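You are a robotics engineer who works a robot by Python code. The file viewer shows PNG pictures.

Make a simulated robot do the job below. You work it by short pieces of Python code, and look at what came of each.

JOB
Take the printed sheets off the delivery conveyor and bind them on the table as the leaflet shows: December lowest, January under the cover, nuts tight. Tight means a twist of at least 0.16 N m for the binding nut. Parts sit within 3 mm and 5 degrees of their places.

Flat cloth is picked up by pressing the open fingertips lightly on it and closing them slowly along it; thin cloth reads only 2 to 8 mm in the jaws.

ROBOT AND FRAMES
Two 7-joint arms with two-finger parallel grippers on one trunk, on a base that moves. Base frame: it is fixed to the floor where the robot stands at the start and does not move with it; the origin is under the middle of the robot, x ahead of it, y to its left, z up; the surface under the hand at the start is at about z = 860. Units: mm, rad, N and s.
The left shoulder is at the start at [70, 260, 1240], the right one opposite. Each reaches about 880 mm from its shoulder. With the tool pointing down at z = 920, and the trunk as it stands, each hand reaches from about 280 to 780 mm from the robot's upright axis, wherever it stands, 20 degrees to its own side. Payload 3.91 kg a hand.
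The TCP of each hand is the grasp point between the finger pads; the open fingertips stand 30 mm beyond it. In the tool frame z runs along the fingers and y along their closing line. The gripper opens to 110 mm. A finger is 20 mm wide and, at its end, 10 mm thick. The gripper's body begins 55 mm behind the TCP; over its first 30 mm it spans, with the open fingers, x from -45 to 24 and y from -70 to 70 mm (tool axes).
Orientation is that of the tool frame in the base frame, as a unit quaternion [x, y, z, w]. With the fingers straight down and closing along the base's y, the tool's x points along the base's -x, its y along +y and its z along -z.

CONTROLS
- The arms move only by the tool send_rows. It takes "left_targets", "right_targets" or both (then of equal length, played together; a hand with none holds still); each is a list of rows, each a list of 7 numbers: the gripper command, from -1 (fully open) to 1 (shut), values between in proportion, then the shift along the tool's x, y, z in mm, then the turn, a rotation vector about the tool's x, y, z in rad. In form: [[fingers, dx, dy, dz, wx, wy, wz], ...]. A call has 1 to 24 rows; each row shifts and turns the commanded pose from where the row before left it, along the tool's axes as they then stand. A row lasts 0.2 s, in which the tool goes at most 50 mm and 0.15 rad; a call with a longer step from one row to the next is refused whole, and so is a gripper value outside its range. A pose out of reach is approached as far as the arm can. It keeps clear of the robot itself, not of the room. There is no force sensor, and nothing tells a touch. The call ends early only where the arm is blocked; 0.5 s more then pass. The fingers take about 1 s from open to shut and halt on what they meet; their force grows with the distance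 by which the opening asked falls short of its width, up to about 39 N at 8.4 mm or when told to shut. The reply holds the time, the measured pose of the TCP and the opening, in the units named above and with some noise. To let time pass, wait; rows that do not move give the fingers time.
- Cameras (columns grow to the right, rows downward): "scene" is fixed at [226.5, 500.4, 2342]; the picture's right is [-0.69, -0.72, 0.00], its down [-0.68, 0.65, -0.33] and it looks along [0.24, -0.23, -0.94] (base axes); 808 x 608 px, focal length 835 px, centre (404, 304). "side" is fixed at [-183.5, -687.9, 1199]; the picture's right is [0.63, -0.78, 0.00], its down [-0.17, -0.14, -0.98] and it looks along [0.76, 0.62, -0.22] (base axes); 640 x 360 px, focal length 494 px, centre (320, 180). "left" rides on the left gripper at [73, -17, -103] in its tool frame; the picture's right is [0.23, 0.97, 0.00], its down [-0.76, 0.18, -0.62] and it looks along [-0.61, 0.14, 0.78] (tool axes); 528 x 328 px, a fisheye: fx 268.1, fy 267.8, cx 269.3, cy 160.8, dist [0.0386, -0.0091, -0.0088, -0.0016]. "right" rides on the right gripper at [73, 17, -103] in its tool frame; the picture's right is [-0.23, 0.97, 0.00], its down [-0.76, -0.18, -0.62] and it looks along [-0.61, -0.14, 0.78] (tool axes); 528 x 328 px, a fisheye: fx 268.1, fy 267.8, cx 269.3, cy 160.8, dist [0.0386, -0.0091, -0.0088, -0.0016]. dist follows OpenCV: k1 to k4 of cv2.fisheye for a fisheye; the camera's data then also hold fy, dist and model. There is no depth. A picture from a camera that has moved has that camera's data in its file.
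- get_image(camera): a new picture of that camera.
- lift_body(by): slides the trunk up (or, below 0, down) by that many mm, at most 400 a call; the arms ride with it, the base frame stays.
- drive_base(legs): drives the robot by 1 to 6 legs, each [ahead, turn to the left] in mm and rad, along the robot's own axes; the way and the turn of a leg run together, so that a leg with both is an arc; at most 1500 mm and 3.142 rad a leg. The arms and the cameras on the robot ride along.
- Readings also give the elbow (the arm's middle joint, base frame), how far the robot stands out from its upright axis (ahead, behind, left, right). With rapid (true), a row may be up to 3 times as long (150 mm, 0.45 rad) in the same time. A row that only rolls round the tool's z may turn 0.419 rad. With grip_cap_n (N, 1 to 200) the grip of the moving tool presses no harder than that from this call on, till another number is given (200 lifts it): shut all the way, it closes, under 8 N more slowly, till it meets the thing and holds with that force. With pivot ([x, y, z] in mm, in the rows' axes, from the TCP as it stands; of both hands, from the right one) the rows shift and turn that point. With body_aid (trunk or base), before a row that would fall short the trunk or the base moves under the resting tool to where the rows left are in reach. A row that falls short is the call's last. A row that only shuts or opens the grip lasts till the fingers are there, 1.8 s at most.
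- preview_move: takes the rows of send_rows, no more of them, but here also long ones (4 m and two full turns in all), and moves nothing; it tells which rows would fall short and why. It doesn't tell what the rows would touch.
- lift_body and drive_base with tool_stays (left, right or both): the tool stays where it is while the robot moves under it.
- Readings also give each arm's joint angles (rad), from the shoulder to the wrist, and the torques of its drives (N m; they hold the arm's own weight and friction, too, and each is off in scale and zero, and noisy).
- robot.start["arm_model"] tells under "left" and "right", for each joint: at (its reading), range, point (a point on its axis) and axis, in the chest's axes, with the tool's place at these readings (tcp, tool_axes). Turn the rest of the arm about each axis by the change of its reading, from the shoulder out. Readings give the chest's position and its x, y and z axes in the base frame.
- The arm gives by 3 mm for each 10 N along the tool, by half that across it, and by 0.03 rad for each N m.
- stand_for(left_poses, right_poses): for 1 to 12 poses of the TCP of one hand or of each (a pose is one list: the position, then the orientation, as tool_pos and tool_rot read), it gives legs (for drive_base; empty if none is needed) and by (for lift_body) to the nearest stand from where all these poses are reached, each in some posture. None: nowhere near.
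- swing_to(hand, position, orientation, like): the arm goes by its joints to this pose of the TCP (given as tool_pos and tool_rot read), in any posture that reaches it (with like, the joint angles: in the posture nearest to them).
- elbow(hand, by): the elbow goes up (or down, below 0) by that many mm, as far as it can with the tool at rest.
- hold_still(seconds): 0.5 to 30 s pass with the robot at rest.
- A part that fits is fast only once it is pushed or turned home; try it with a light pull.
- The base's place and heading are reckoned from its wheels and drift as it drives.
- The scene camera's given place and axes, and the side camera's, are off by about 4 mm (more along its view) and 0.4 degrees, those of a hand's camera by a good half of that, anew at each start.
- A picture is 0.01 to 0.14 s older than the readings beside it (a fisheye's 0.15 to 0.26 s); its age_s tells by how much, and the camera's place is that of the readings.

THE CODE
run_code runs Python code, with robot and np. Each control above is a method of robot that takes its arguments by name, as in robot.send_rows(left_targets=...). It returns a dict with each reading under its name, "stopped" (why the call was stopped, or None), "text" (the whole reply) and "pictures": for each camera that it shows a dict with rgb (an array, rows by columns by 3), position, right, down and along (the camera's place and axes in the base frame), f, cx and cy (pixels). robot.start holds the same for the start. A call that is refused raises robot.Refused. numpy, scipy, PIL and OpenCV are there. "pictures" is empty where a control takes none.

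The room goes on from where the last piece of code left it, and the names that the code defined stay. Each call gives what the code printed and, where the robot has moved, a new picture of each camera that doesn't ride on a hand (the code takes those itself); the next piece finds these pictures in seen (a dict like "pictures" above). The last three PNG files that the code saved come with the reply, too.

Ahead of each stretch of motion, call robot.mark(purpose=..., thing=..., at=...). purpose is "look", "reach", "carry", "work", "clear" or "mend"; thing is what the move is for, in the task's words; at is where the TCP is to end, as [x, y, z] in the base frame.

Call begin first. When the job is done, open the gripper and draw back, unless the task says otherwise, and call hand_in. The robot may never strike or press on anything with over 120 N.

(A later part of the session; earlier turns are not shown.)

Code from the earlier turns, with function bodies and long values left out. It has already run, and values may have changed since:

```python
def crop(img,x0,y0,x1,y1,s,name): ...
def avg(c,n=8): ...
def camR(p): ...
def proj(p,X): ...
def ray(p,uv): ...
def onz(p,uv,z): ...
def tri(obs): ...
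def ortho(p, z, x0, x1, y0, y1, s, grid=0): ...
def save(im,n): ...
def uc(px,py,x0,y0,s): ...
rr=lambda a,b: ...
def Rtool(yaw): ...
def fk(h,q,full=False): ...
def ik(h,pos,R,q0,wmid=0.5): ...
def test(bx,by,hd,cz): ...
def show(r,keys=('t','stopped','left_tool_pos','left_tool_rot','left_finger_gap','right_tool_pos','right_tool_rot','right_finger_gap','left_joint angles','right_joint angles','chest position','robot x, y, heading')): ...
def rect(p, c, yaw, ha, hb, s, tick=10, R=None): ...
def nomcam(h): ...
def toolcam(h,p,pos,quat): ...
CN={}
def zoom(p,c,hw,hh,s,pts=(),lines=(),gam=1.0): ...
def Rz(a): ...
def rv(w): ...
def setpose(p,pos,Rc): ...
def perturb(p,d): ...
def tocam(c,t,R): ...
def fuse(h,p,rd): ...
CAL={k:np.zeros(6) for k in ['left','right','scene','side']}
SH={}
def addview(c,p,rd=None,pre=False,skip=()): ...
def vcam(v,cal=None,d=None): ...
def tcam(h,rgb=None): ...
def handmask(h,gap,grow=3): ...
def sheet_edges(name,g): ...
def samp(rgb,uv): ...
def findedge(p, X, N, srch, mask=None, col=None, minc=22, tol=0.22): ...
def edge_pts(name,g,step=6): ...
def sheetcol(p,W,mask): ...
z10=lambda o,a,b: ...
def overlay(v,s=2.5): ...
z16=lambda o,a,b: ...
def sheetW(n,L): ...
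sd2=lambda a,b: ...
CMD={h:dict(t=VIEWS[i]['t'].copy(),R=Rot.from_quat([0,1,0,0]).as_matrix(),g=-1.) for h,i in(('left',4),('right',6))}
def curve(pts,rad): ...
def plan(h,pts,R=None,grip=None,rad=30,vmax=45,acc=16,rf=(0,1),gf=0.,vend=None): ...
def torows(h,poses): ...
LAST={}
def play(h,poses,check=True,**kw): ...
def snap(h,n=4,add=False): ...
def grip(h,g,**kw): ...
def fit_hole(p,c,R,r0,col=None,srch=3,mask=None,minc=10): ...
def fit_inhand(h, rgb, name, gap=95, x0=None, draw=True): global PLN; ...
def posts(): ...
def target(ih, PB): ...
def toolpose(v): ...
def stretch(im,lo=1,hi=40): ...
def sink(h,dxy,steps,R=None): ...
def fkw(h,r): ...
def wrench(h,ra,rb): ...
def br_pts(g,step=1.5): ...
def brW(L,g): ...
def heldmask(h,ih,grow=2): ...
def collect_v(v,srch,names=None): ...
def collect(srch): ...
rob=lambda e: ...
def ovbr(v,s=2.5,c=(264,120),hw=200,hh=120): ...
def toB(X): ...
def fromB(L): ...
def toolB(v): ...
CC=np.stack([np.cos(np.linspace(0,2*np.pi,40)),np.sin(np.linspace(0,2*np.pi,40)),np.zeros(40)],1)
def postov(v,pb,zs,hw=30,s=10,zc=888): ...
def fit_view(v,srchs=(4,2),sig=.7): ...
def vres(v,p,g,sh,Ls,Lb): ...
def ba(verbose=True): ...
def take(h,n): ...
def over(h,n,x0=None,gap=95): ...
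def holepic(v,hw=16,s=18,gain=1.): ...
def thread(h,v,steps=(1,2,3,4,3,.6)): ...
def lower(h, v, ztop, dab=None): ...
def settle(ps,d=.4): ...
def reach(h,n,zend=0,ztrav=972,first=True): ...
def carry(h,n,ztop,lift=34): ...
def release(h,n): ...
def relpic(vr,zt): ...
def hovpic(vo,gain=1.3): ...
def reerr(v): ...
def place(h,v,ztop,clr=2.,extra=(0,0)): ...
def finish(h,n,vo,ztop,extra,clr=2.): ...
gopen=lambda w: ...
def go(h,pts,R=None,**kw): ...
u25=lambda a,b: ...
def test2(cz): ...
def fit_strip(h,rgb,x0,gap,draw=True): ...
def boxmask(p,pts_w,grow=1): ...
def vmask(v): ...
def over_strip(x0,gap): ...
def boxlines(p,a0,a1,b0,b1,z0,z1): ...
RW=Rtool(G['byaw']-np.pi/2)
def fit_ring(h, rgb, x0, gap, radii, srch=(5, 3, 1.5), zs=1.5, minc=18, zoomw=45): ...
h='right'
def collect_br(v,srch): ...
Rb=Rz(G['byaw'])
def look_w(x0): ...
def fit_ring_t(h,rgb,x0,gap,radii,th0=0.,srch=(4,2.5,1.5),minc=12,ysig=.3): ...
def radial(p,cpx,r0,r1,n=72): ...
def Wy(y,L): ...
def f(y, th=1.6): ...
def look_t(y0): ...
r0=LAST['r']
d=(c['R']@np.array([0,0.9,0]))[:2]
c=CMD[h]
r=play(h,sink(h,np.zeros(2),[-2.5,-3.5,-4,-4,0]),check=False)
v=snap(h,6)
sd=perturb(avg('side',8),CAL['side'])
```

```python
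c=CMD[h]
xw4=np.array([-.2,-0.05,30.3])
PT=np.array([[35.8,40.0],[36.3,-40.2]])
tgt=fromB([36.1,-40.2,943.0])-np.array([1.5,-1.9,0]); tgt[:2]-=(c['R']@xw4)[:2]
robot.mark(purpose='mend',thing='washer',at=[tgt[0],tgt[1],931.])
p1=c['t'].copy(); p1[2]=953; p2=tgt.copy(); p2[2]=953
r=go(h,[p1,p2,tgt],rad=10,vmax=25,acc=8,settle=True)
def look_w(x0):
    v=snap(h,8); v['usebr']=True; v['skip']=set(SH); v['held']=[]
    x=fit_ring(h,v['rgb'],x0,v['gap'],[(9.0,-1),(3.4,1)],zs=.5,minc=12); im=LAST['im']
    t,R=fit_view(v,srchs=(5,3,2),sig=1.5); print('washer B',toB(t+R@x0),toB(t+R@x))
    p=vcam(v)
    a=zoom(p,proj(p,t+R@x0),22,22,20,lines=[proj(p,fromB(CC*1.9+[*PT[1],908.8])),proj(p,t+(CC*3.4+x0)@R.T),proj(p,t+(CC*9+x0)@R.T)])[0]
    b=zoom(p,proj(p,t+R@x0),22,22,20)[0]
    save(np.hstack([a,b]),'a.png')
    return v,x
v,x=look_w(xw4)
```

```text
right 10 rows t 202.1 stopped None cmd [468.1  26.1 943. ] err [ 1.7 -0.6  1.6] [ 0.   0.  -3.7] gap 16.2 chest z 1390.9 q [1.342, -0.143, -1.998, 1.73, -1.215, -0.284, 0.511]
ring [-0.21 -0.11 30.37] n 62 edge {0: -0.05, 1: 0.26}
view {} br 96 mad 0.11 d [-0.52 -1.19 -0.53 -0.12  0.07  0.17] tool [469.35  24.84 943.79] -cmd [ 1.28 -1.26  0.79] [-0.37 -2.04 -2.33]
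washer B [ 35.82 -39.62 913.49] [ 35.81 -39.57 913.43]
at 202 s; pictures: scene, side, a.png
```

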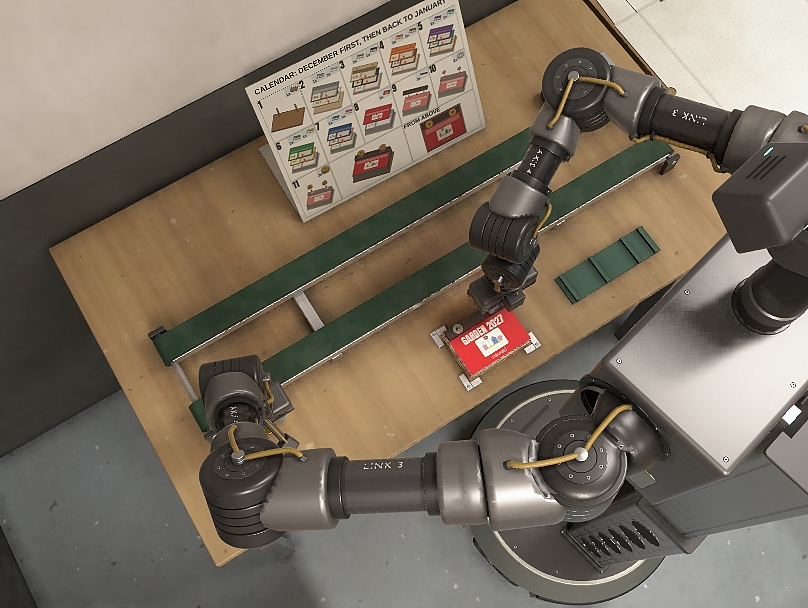

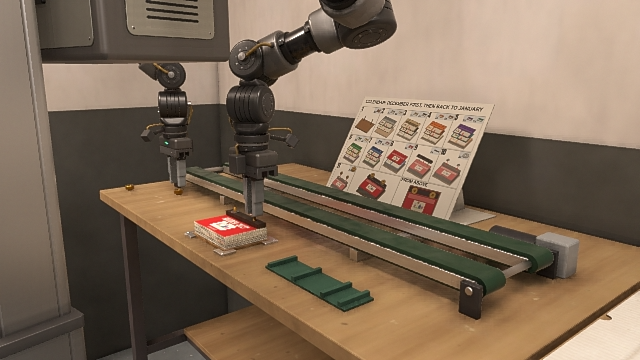

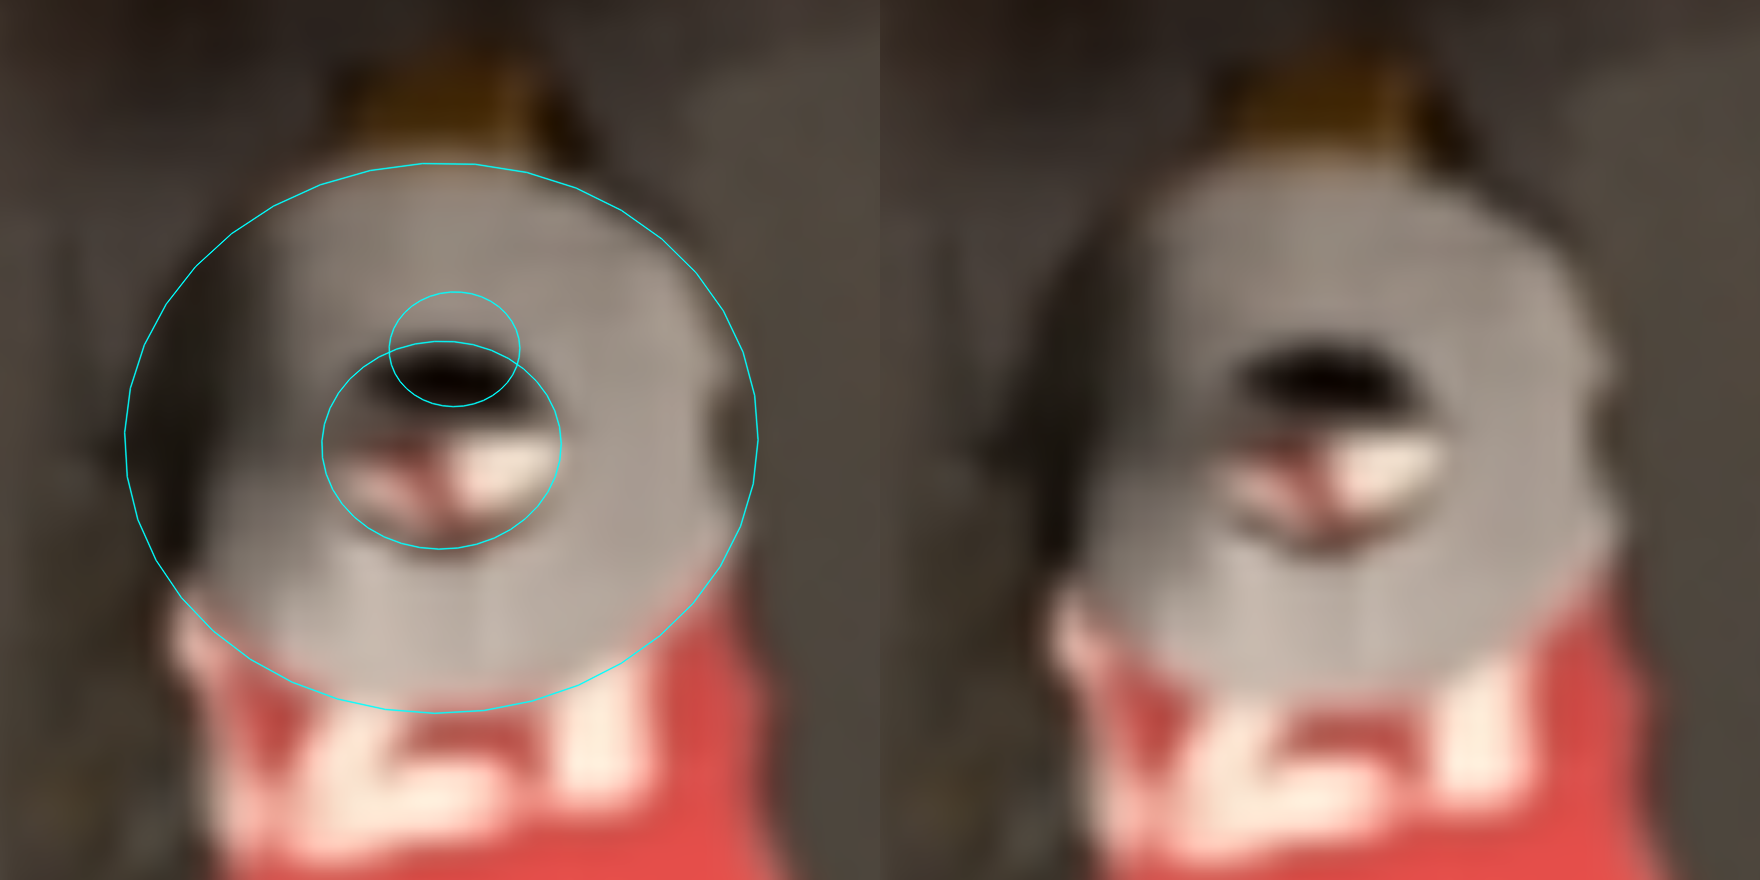

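```python
r1=LAST['r']
d=(Rb@np.array([0.3,-0.2,0]))[:2]
r=play(h,sink(h,d,[1.8,1.9,0]),check=False); print(wrench(h,r,r1))
v,x=look_w(xw4)
```

```text
right 3 rows t 203.2 stopped None cmd [468.3  25.8 939.3] err [ 0.8 -0.4  3. ] [ 0.   0.  -3.7] gap 16.2 chest z 1390.9 q [1.337, -0.141, -2.002, 1.723, -1.21, -0.288, 0.501]
[ 1.17  0.34 -1.61  0.01  0.26  0.  ]
ring [-0.25 -0.07 30.28] n 70 edge {0: 0.14, 1: 0.01}
view {} br 97 mad 0.13 d [ 1.09 -1.28 -2.19 -0.16  0.01  0.3 ] tool [470.31  24.19 940.11] -cmd [ 1.99 -1.66  0.81] [ 0.23 -0.1  -2.49]
washer B [ 36.83 -40.05 909.81] [ 36.78 -40.04 909.83]
at 203 s; pictures: scene, side, a.png
```

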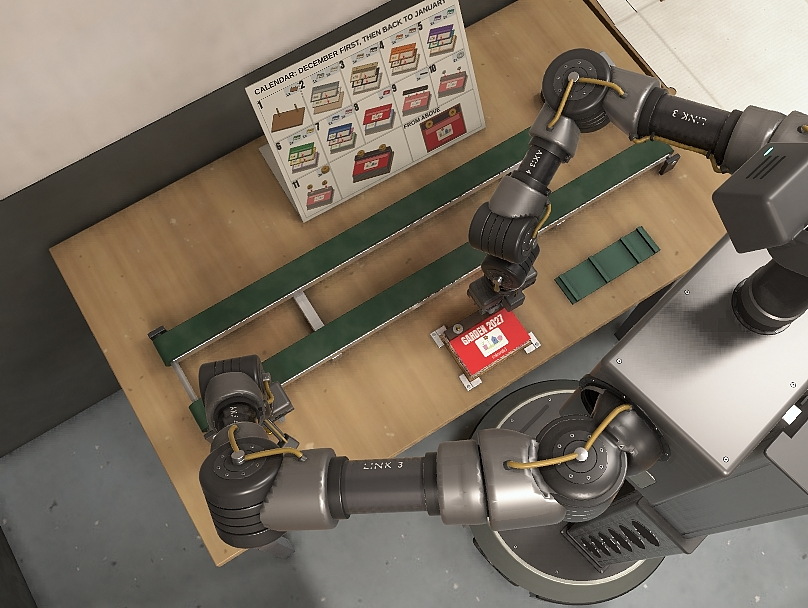

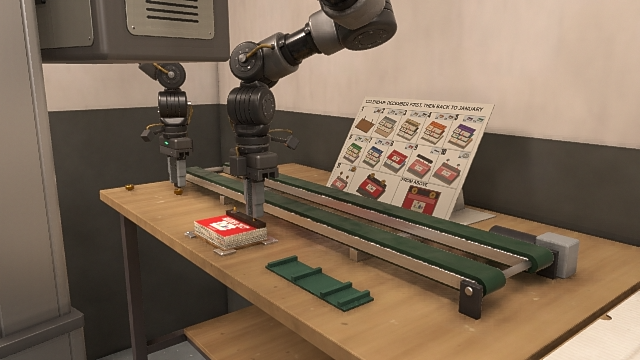

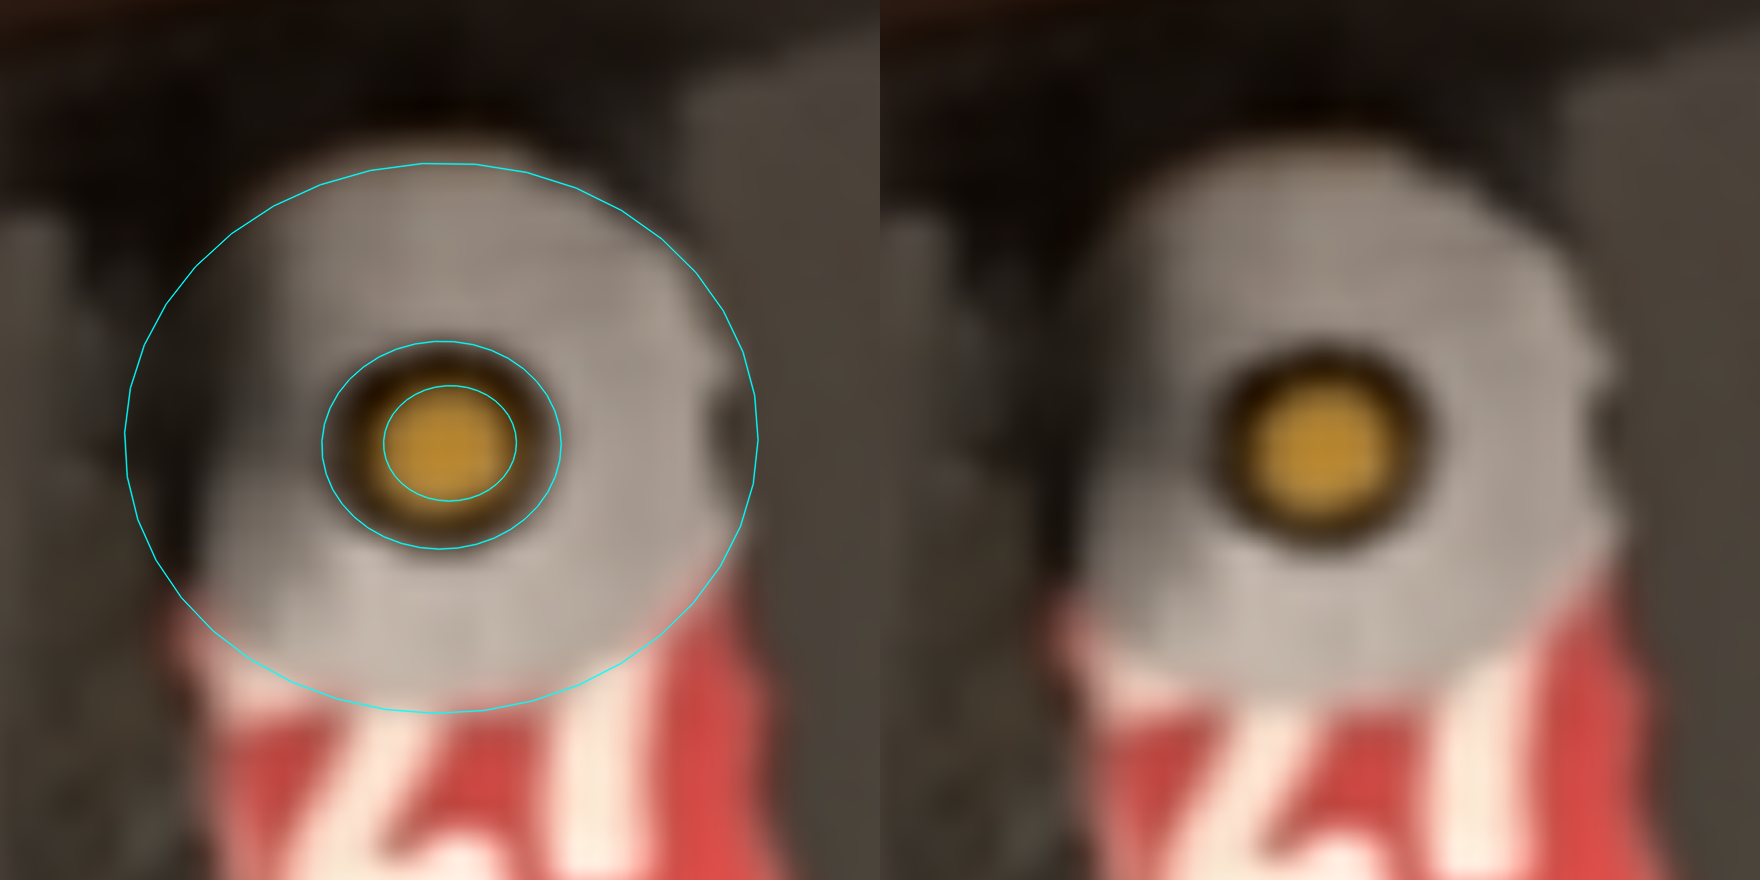

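```python
r1=LAST['r']
d=(Rb@np.array([-0.45,0.05,0]))[:2]
r=play(h,sink(h,d,[0.6,0.9,0]),check=False); print(wrench(h,r,r1))
v,x=look_w(xw4)
```

```text
right 3 rows t 204.2 stopped None cmd [467.9  26.  937.8] err [2.5 0.  1.4] [ 0.   0.  -3.7] gap 16.2 chest z 1390.8 q [1.333, -0.141, -2.005, 1.719, -1.208, -0.291, 0.499]
[-0.49 -1.11  1.73  0.35 -0.06 -0.05]
ring [-0.31 -0.2  30.18] n 70 edge {0: 0.57, 1: -0.15}
view {} br 97 mad 0.12 d [ 0.08 -1.74 -0.64 -0.08  0.03  0.4 ] tool [469.99  23.56 938.68] -cmd [ 2.1  -2.42  0.88] [-0.25 -0.87 -2.65]
washer B [ 36.67 -40.74 908.38] [ 36.56 -40.59 908.5 ]
at 204 s; pictures: scene, side, a.png
```

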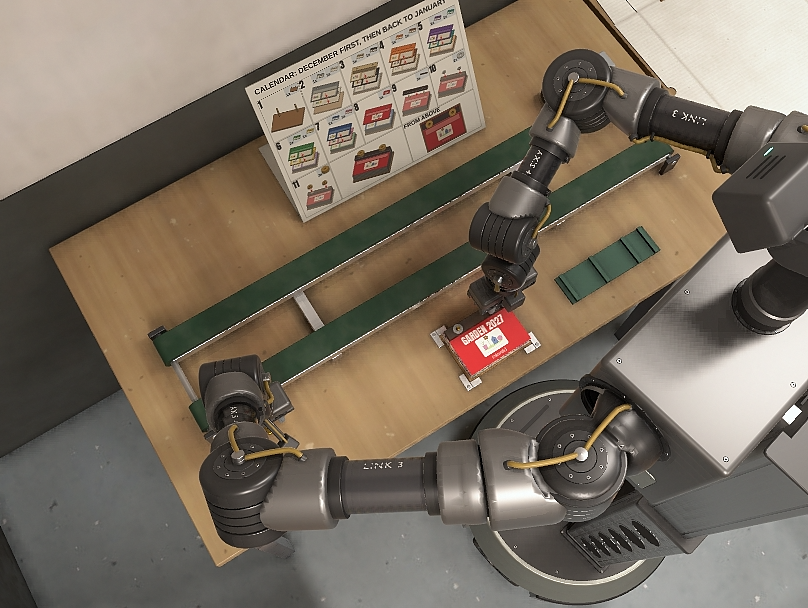

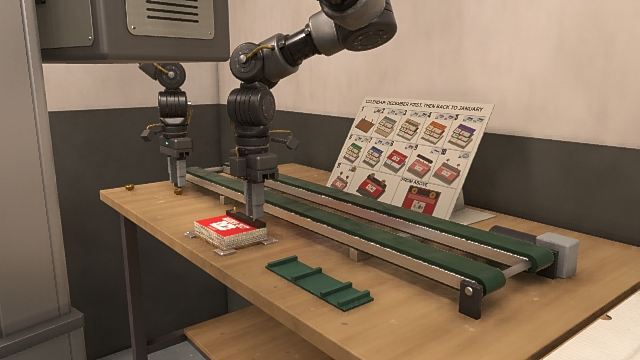

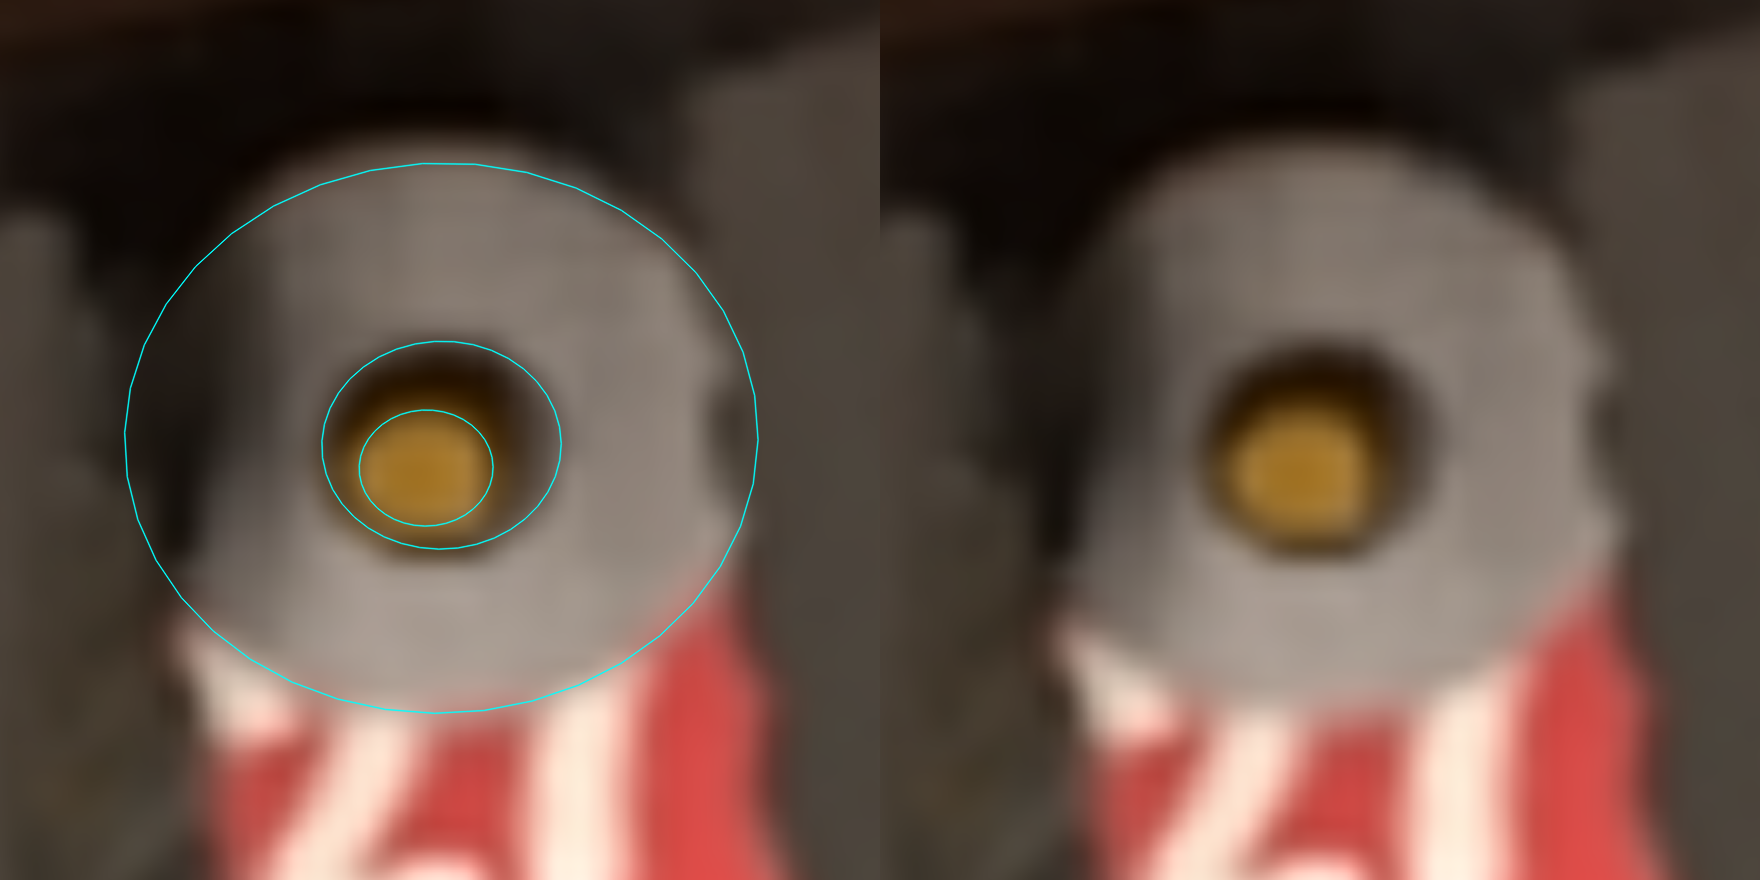

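```python
r1=LAST['r']
d=(Rb@np.array([-0.6,0.55,0]))[:2]
r=play(h,sink(h,d,[0.2,0.0]),check=False); print(wrench(h,r,r1))
v,x=look_w(xw4)
```

```text
right 2 rows t 204.7 stopped None cmd [467.4  26.6 937.6] err [ 1.3 -0.5  2.1] [ 0.   0.  -3.7] gap 16.2 chest z 1390.8 q [1.332, -0.145, -2.005, 1.717, -1.208, -0.291, 0.501]
[ 0.77 -0.21  0.2  -0.    0.22  0.07]
ring [-0.36 -0.21 30.21] n 72 edge {0: 0.48, 1: -0.1}
view {} br 97 mad 0.11 d [ 1.28 -1.72 -1.11 -0.09 -0.03  0.33] tool [470.2   23.68 938.51] -cmd [ 2.78 -2.97  0.91] [-0.53 -0.77 -3.16]
washer B [ 36.85 -40.59 908.21] [ 36.68 -40.43 908.3 ]
at 205 s; pictures: scene, side, a.png
```

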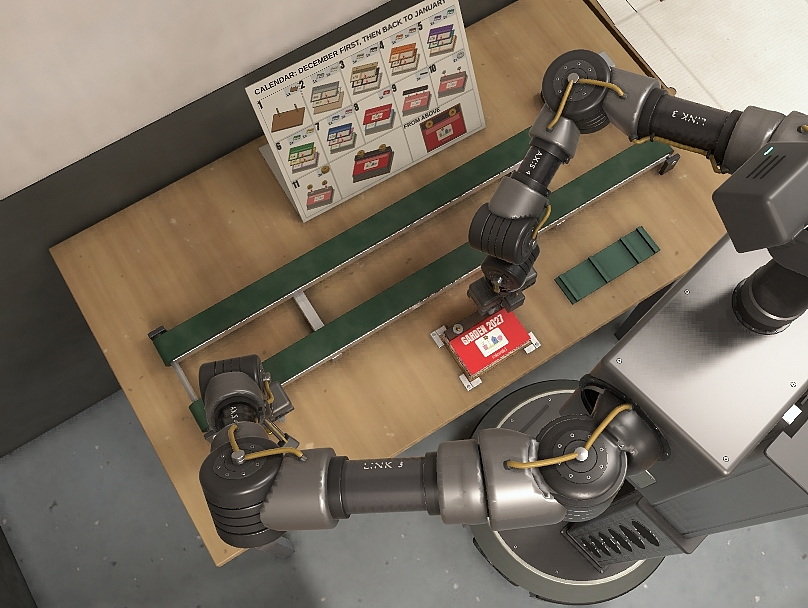

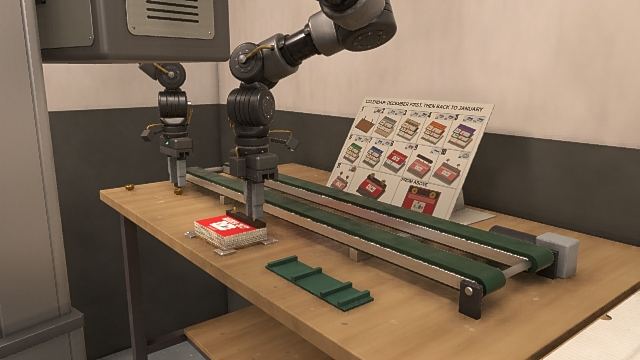

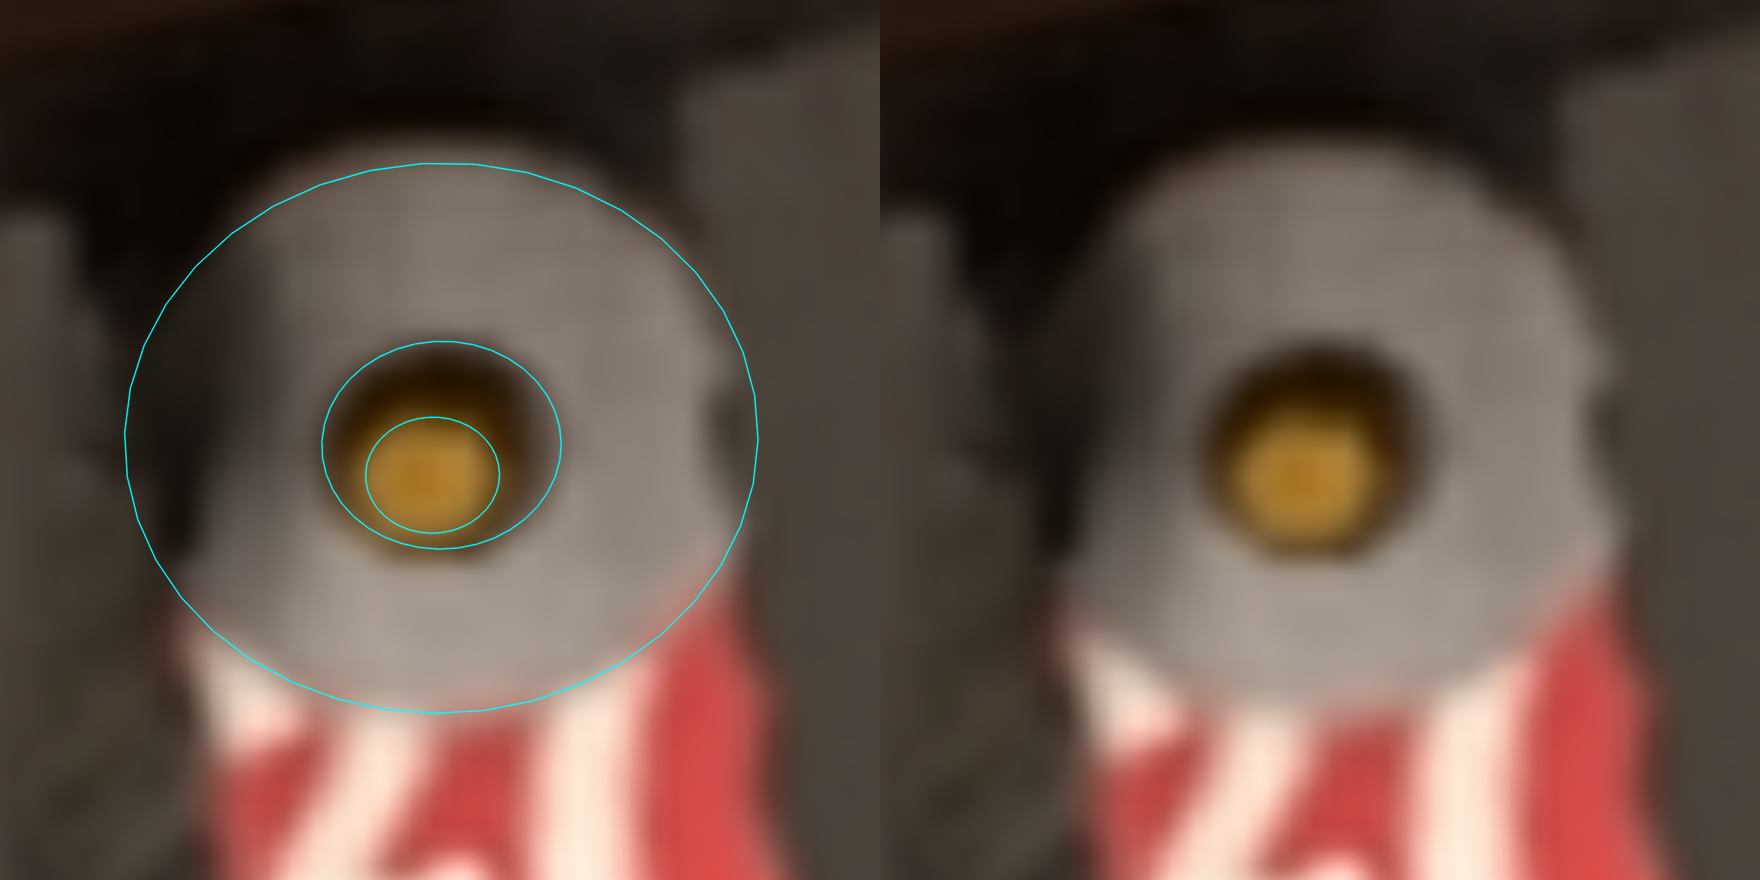

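```python
r1=LAST['r']
d=(Rb@np.array([-0.7,0.5,0]))[:2]
r=play(h,sink(h,d,[0.1,0.0]),check=False); print(wrench(h,r,r1))
v,x=look_w(xw4)
```

```text
right 2 rows t 205.2 stopped None cmd [466.8  27.3 937.5] err [ 2.7 -1.3  1.2] [ 0.   0.  -3.7] gap 16.2 chest z 1390.9 q [1.332, -0.147, -2.005, 1.716, -1.21, -0.291, 0.501]
[-0.45 -1.07  0.14  0.05 -0.16  0.02]
ring [-0.29 -0.06 30.17] n 71 edge {0: 0.42, 1: -0.1}
view {} br 98 mad 0.11 d [ 0.85 -1.62 -0.64 -0.15  0.01  0.02] tool [469.68  24.61 938.37] -cmd [ 2.84 -2.67  0.87] [-0.89 -0.6  -1.87]
washer B [ 36.15 -39.8  908.07] [ 36.06 -39.79 908.21]
at 205 s; pictures: scene, side, a.png
```

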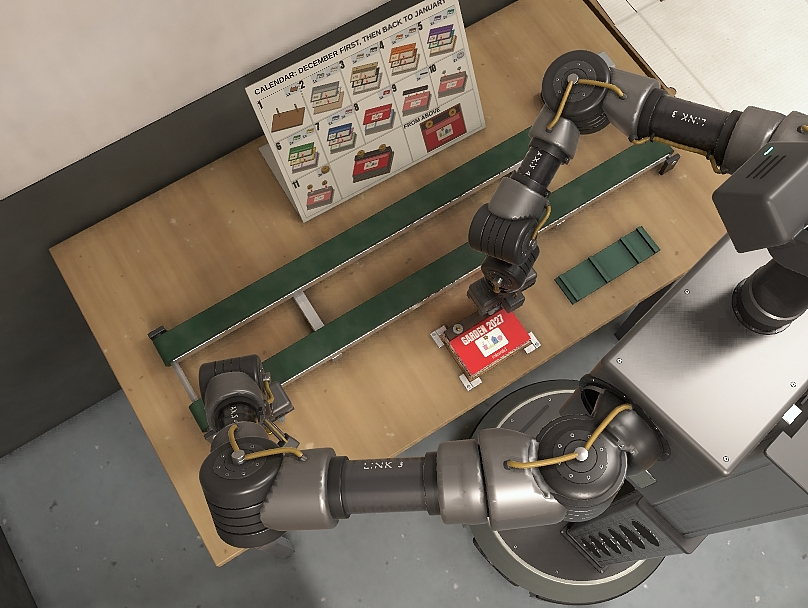

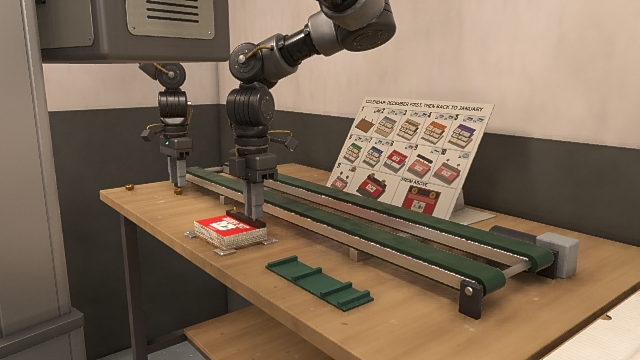

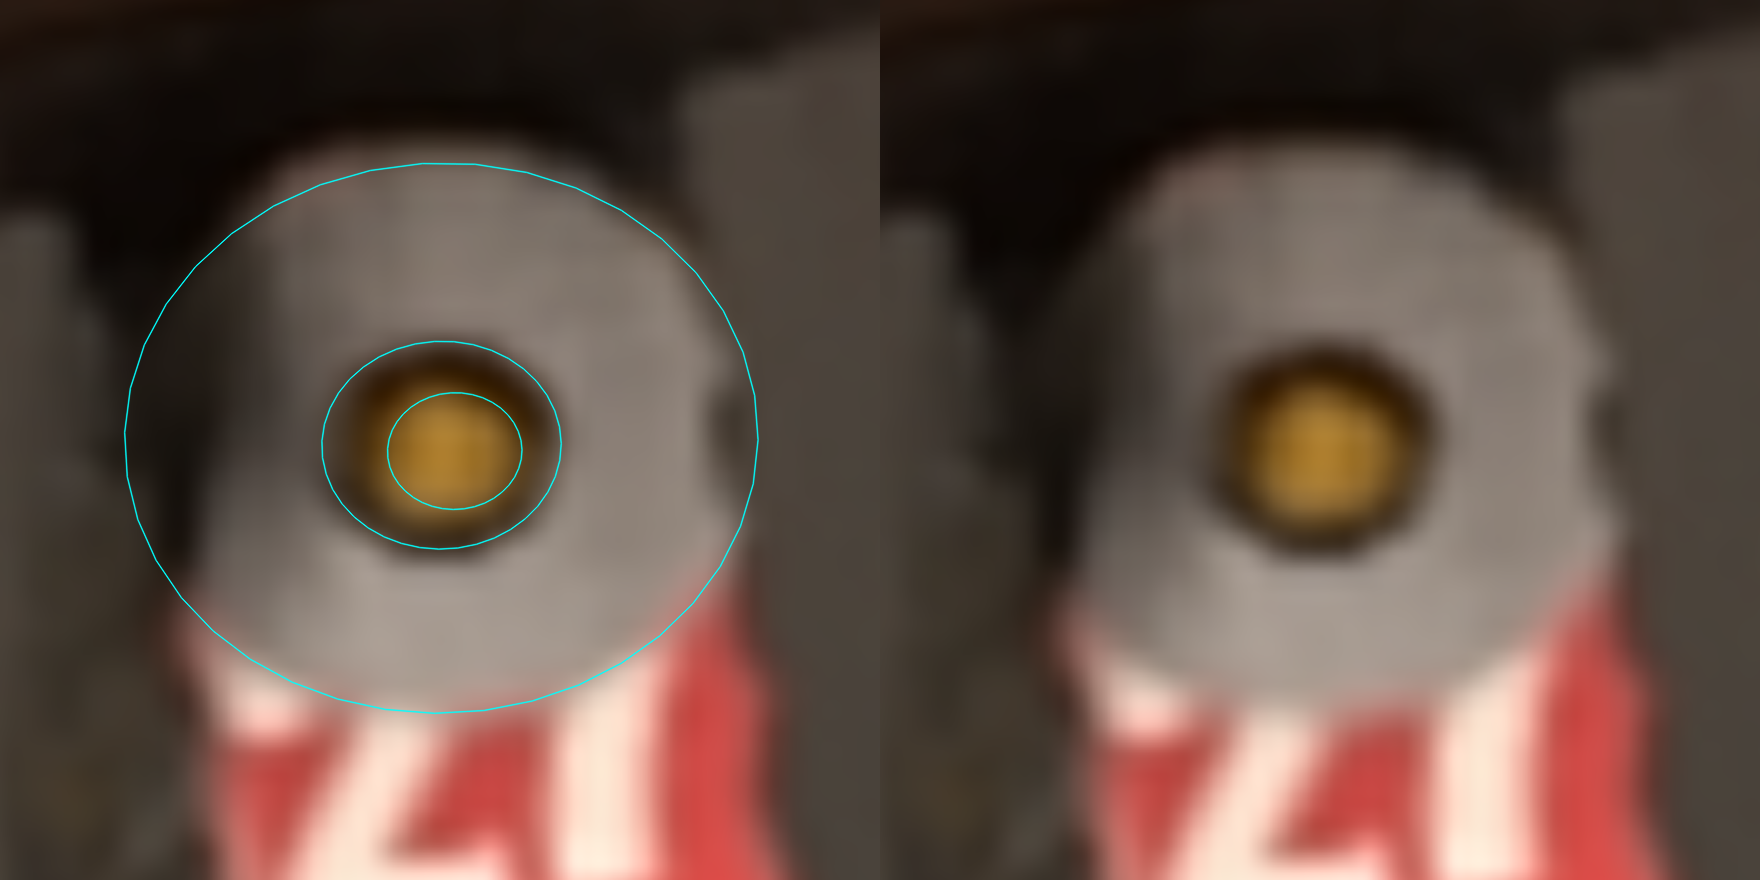

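```python
r1=LAST['r']
d=(Rb@np.array([-0.1,0.1,0]))[:2]
r=play(h,sink(h,d,[1.0,1.0,0.0]),check=False); print(wrench(h,r,r1))
v,x=look_w(xw4)
```

```text
right 3 rows t 206.0 stopped None cmd [466.8  27.4 935.5] err [1.2 0.1 1.9] [ 0.   0.  -3.7] gap 16.2 chest z 1390.8 q [1.326, -0.148, -2.009, 1.71, -1.206, -0.295, 0.497]
[-0.02  0.91  0.06 -0.3  -0.13 -0.08]
ring [-0.22  0.07 30.15] n 69 edge {0: 0.29, 1: -0.17}
view {} br 96 mad 0.14 d [ 0.27 -1.8  -0.6  -0.09  0.02  0.42] tool [468.36  25.2  936.21] -cmd [ 1.6  -2.19  0.71] [-0.69 -1.09 -3.3 ]
washer B [ 34.74 -39.48 905.91] [ 34.72 -39.6  906.05]
at 206 s; pictures: scene, side, a.png
```

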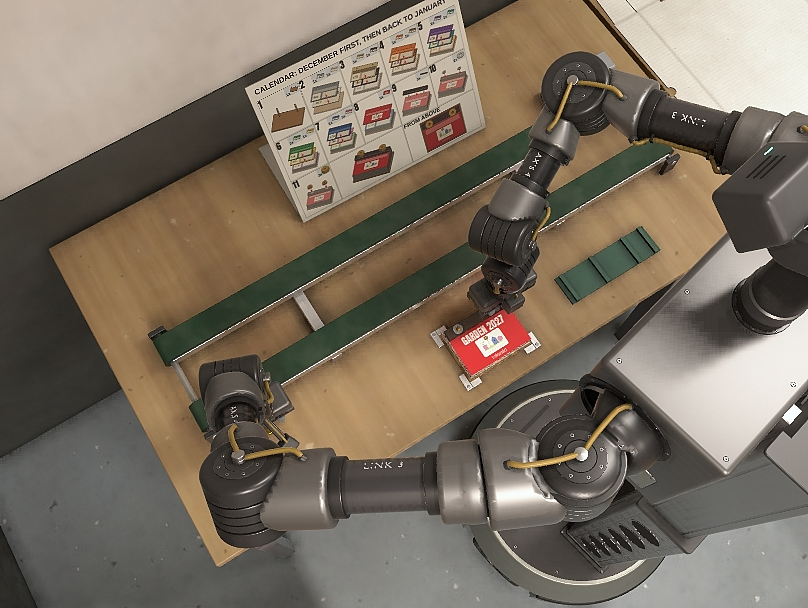

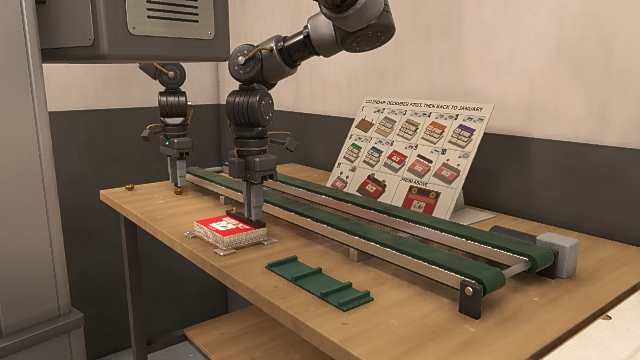

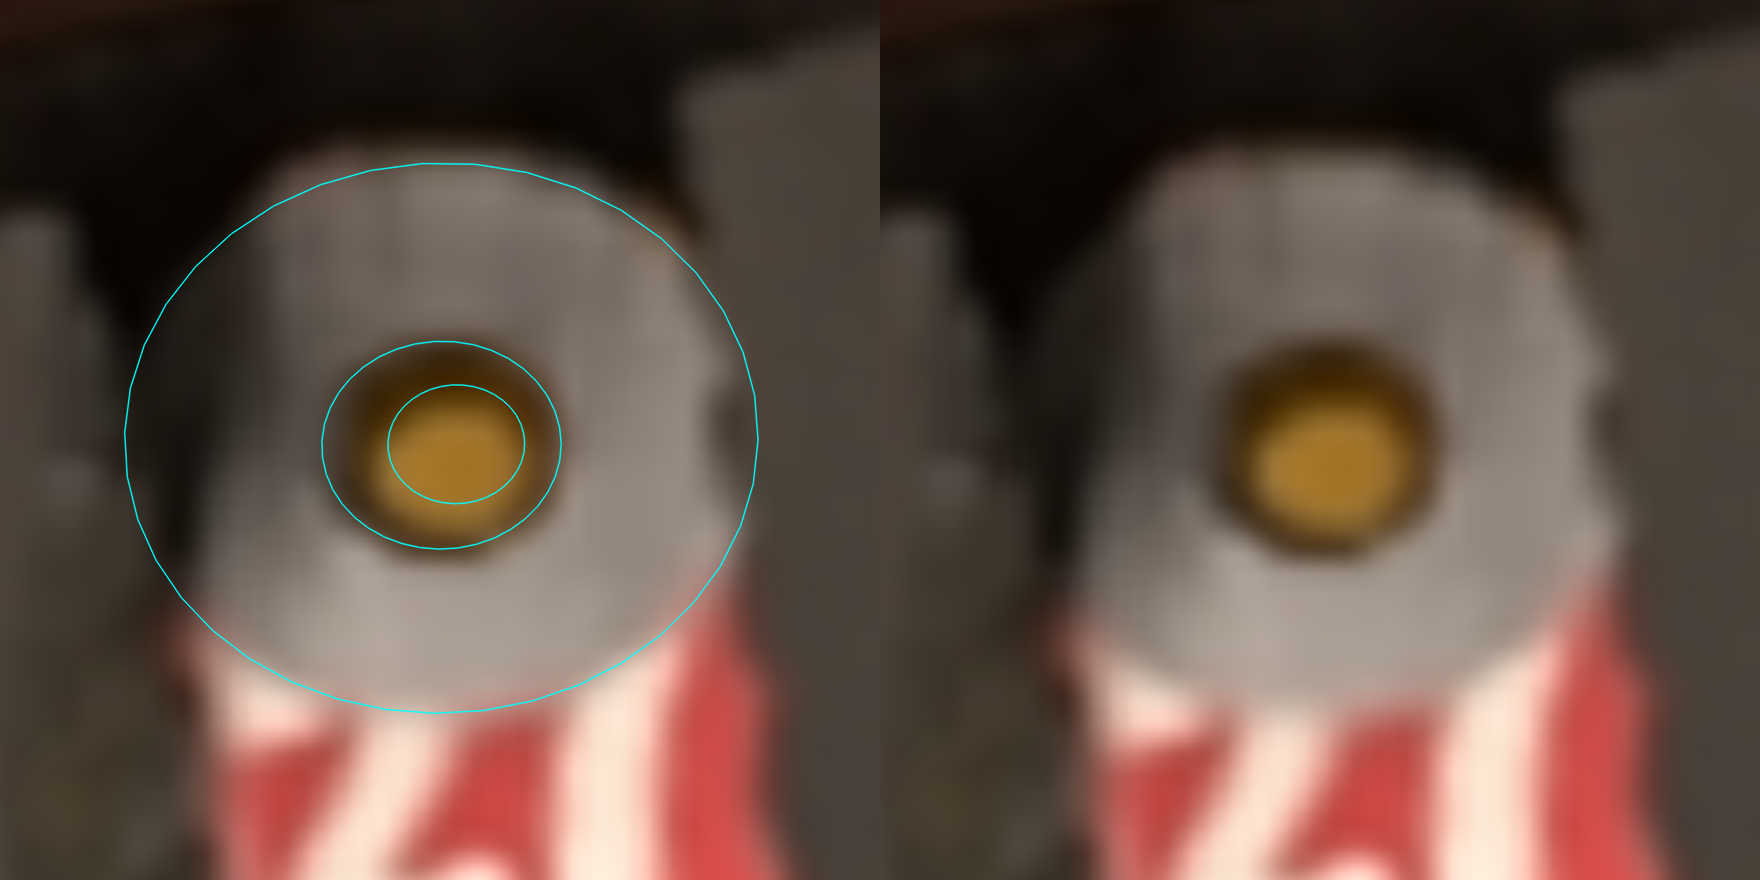

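```python
r1=LAST['r']
d=(Rb@np.array([0.5,-0.15,0]))[:2]
r=play(h,sink(h,d,[1.2,1.6,1.6,0.0]),check=False); print(wrench(h,r,r1))
v,x=look_w(xw4)
```

```text
right 4 rows t 206.9 stopped None cmd [467.2  27.1 931.1] err [ 1.1 -0.6  0.5] [ 0.   0.  -3.7] gap 16.2 chest z 1390.8 q [1.318, -0.148, -2.014, 1.698, -1.199, -0.298, 0.487]
[ 0.47 -0.73  0.24  0.18  0.28 -0.02]
ring [-0.02  0.09 30.2 ] n 53 edge {0: 0.1, 1: -0.08}
view {} br 97 mad 0.13 d [ 0.93 -1.57  0.7  -0.   -0.04  0.25] tool [468.88  25.41 932.32] -cmd [ 1.67 -1.74  1.22] [-0.51 -0.87 -2.78]
washer B [ 35.21 -39.17 902.02] [ 35.39 -39.31 902.12]
at 207 s; pictures: scene, side, a.png
```

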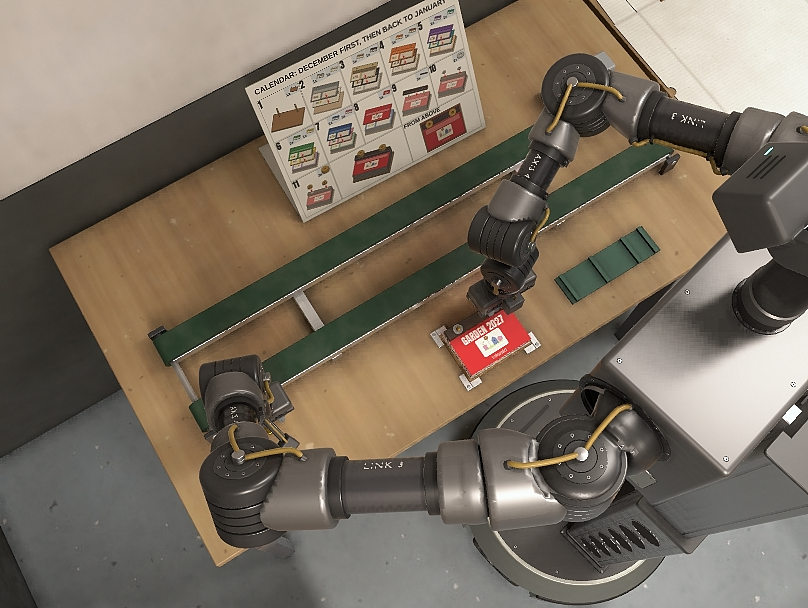

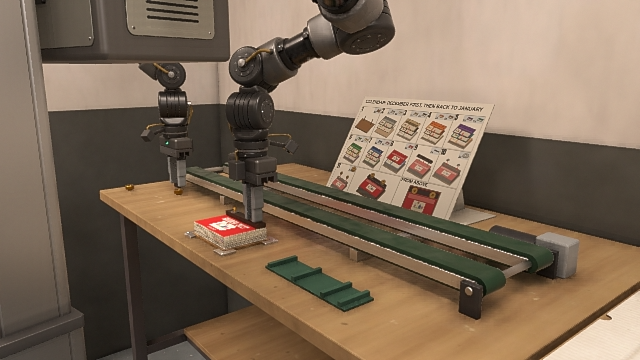

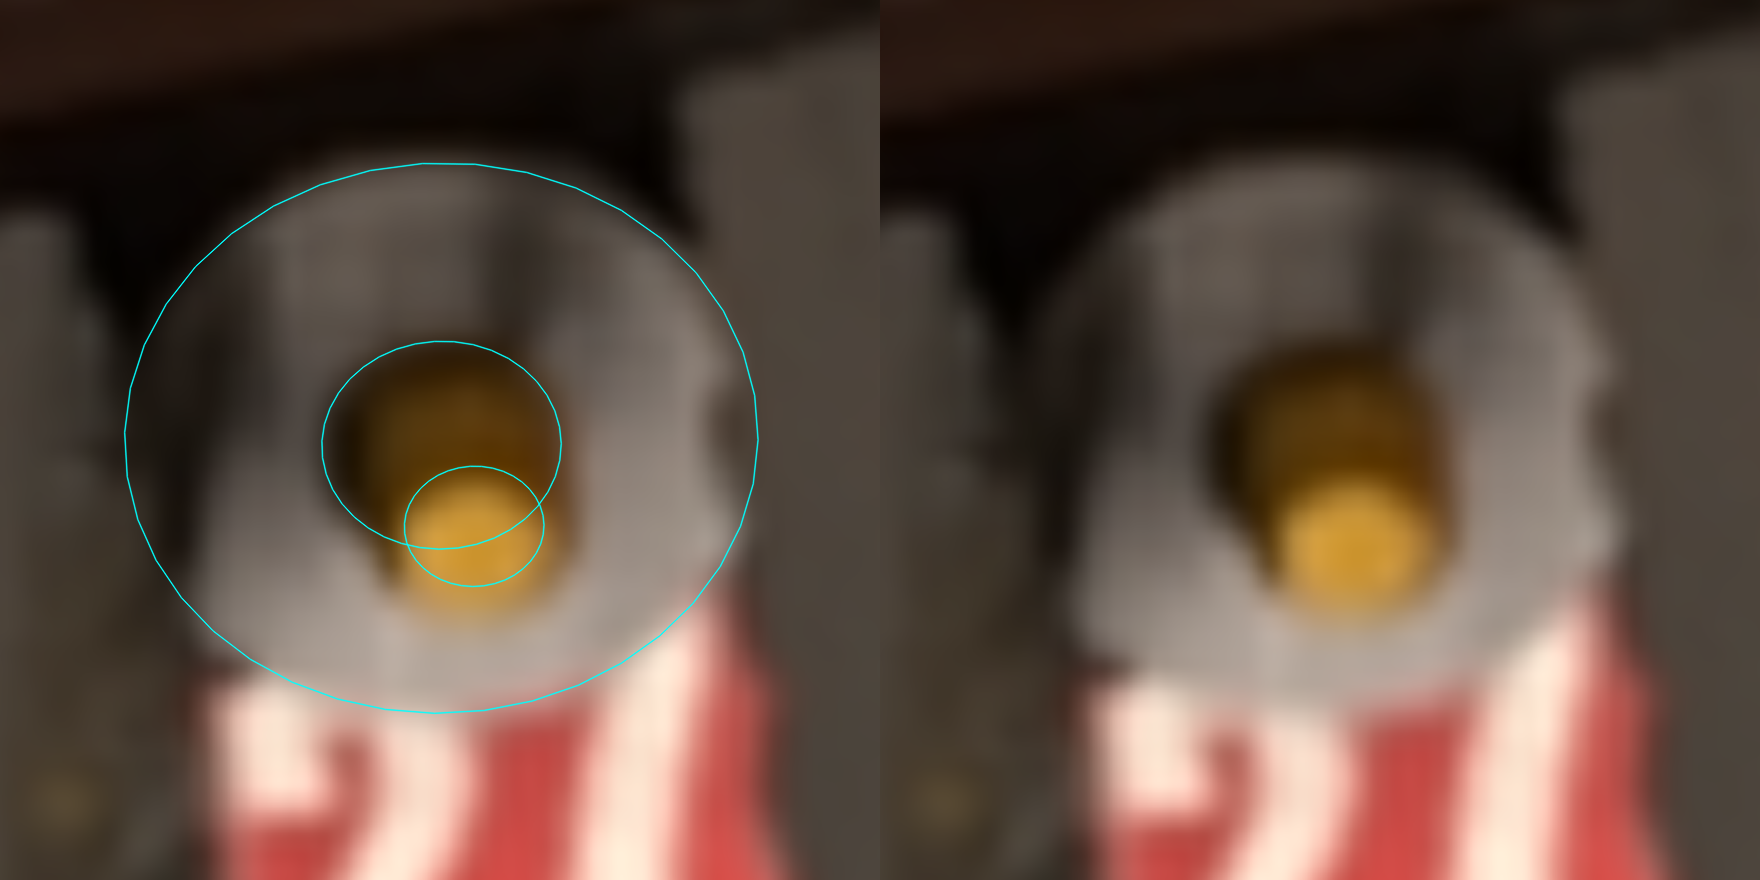

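```python
r1=LAST['r']; c=CMD[h]
t1=c['t']+[0,0,-1.2]
robot.mark(purpose='clear',thing='washer',at=t1.tolist())
r=play(h,[(t1,c['R'],1.0),(t1,c['R'],gopen(30))],check=False,grip_cap_n=200); print(wrench(h,r,r1))
v=snap(h,8); v['usebr']=True; v['skip']=set(SH); v['held']=[]
t,R=fit_view(v,srchs=(5,3,2),sig=1.5); VW2=v
save(postov(v,PT,[(908.8,1.9),(899.9,9.0)],hw=30,s=14,zc=902),'a.png')
for az in(0,-30,-45,-60,-75):
  for pb in([20,-270,985],[-10,-270,985],[40,-250,970]):
    Rp=Rz(np.radians(az))@RW; tp=fromB(pb); pc=tocam(perturb(CN[h],CAL[h]),tp,Rp); m=handmask(h,30,3)
    uv=proj(pc,fromB(np.array([[36,40,905],[36,-40,905.]])))
    print(az,pb,uv.round(0).tolist(),[bool(m[int(np.clip(q[1],0,327)),int(np.clip(q[0],0,527))]) for q in uv])
```

```text
right 2 rows t 207.6 stopped None cmd [467.2  27.1 929.9] err [ 2.2 -1.3  0. ] [-2.   0.2 -3.7] gap 30.4 chest z 1390.8 q [1.316, -0.147, -2.016, 1.693, -1.197, -0.298, 0.482]
[-0.73  1.36 -0.92 -0.17 -0.21  0.03]
view {} br 98 mad 0.16 d [ 0.28 -1.19 -1.07 -0.    0.    0.58] tool [469.51  25.16 930.02] -cmd [ 2.29 -1.99  0.12] [-1.66 -0.85 -3.35]
0 [20, -270, 985] [[15.0, 150.0], [49.0, 135.0]] [False, False]
0 [-10, -270, 985] [[2.0, 130.0], [34.0, 110.0]] [True, False]
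0 [40, -250, 970] [[25.0, 168.0], [62.0, 155.0]] [False, False]
-30 [20, -270, 985] [[100.0, 234.0], [120.0, 211.0]] [True, True]
-30 [-10, -270, 985] [[82.0, 223.0], [99.0, 197.0]] [False, False]
-30 [40, -250, 970] [[113.0, 245.0], [137.0, 223.0]] [True, True]
-45 [20, -270, 985] [[150.0, 260.0], [163.0, 234.0]] [True, True]
-45 [-10, -270, 985] [[131.0, 252.0], [140.0, 225.0]] [True, True]
-45 [40, -250, 970] [[164.0, 268.0], [180.0, 243.0]] [True, True]
-60 [20, -270, 985] [[202.0, 276.0], [208.0, 249.0]] [True, True]
-60 [-10, -270, 985] [[183.0, 272.0], [185.0, 245.0]] [True, True]
-60 [40, -250, 970] [[216.0, 282.0], [225.0, 255.0]] [True, True]
-75 [20, -270, 985] [[255.0, 283.0], [254.0, 256.0]] [True, True]
-75 [-10, -270, 985] [[236.0, 282.0], [231.0, 256.0]] [True, True]
-75 [40, -250, 970] [[269.0, 286.0], [270.0, 259.0]] [True, True]
at 208 s; pictures: scene, side, a.png
```

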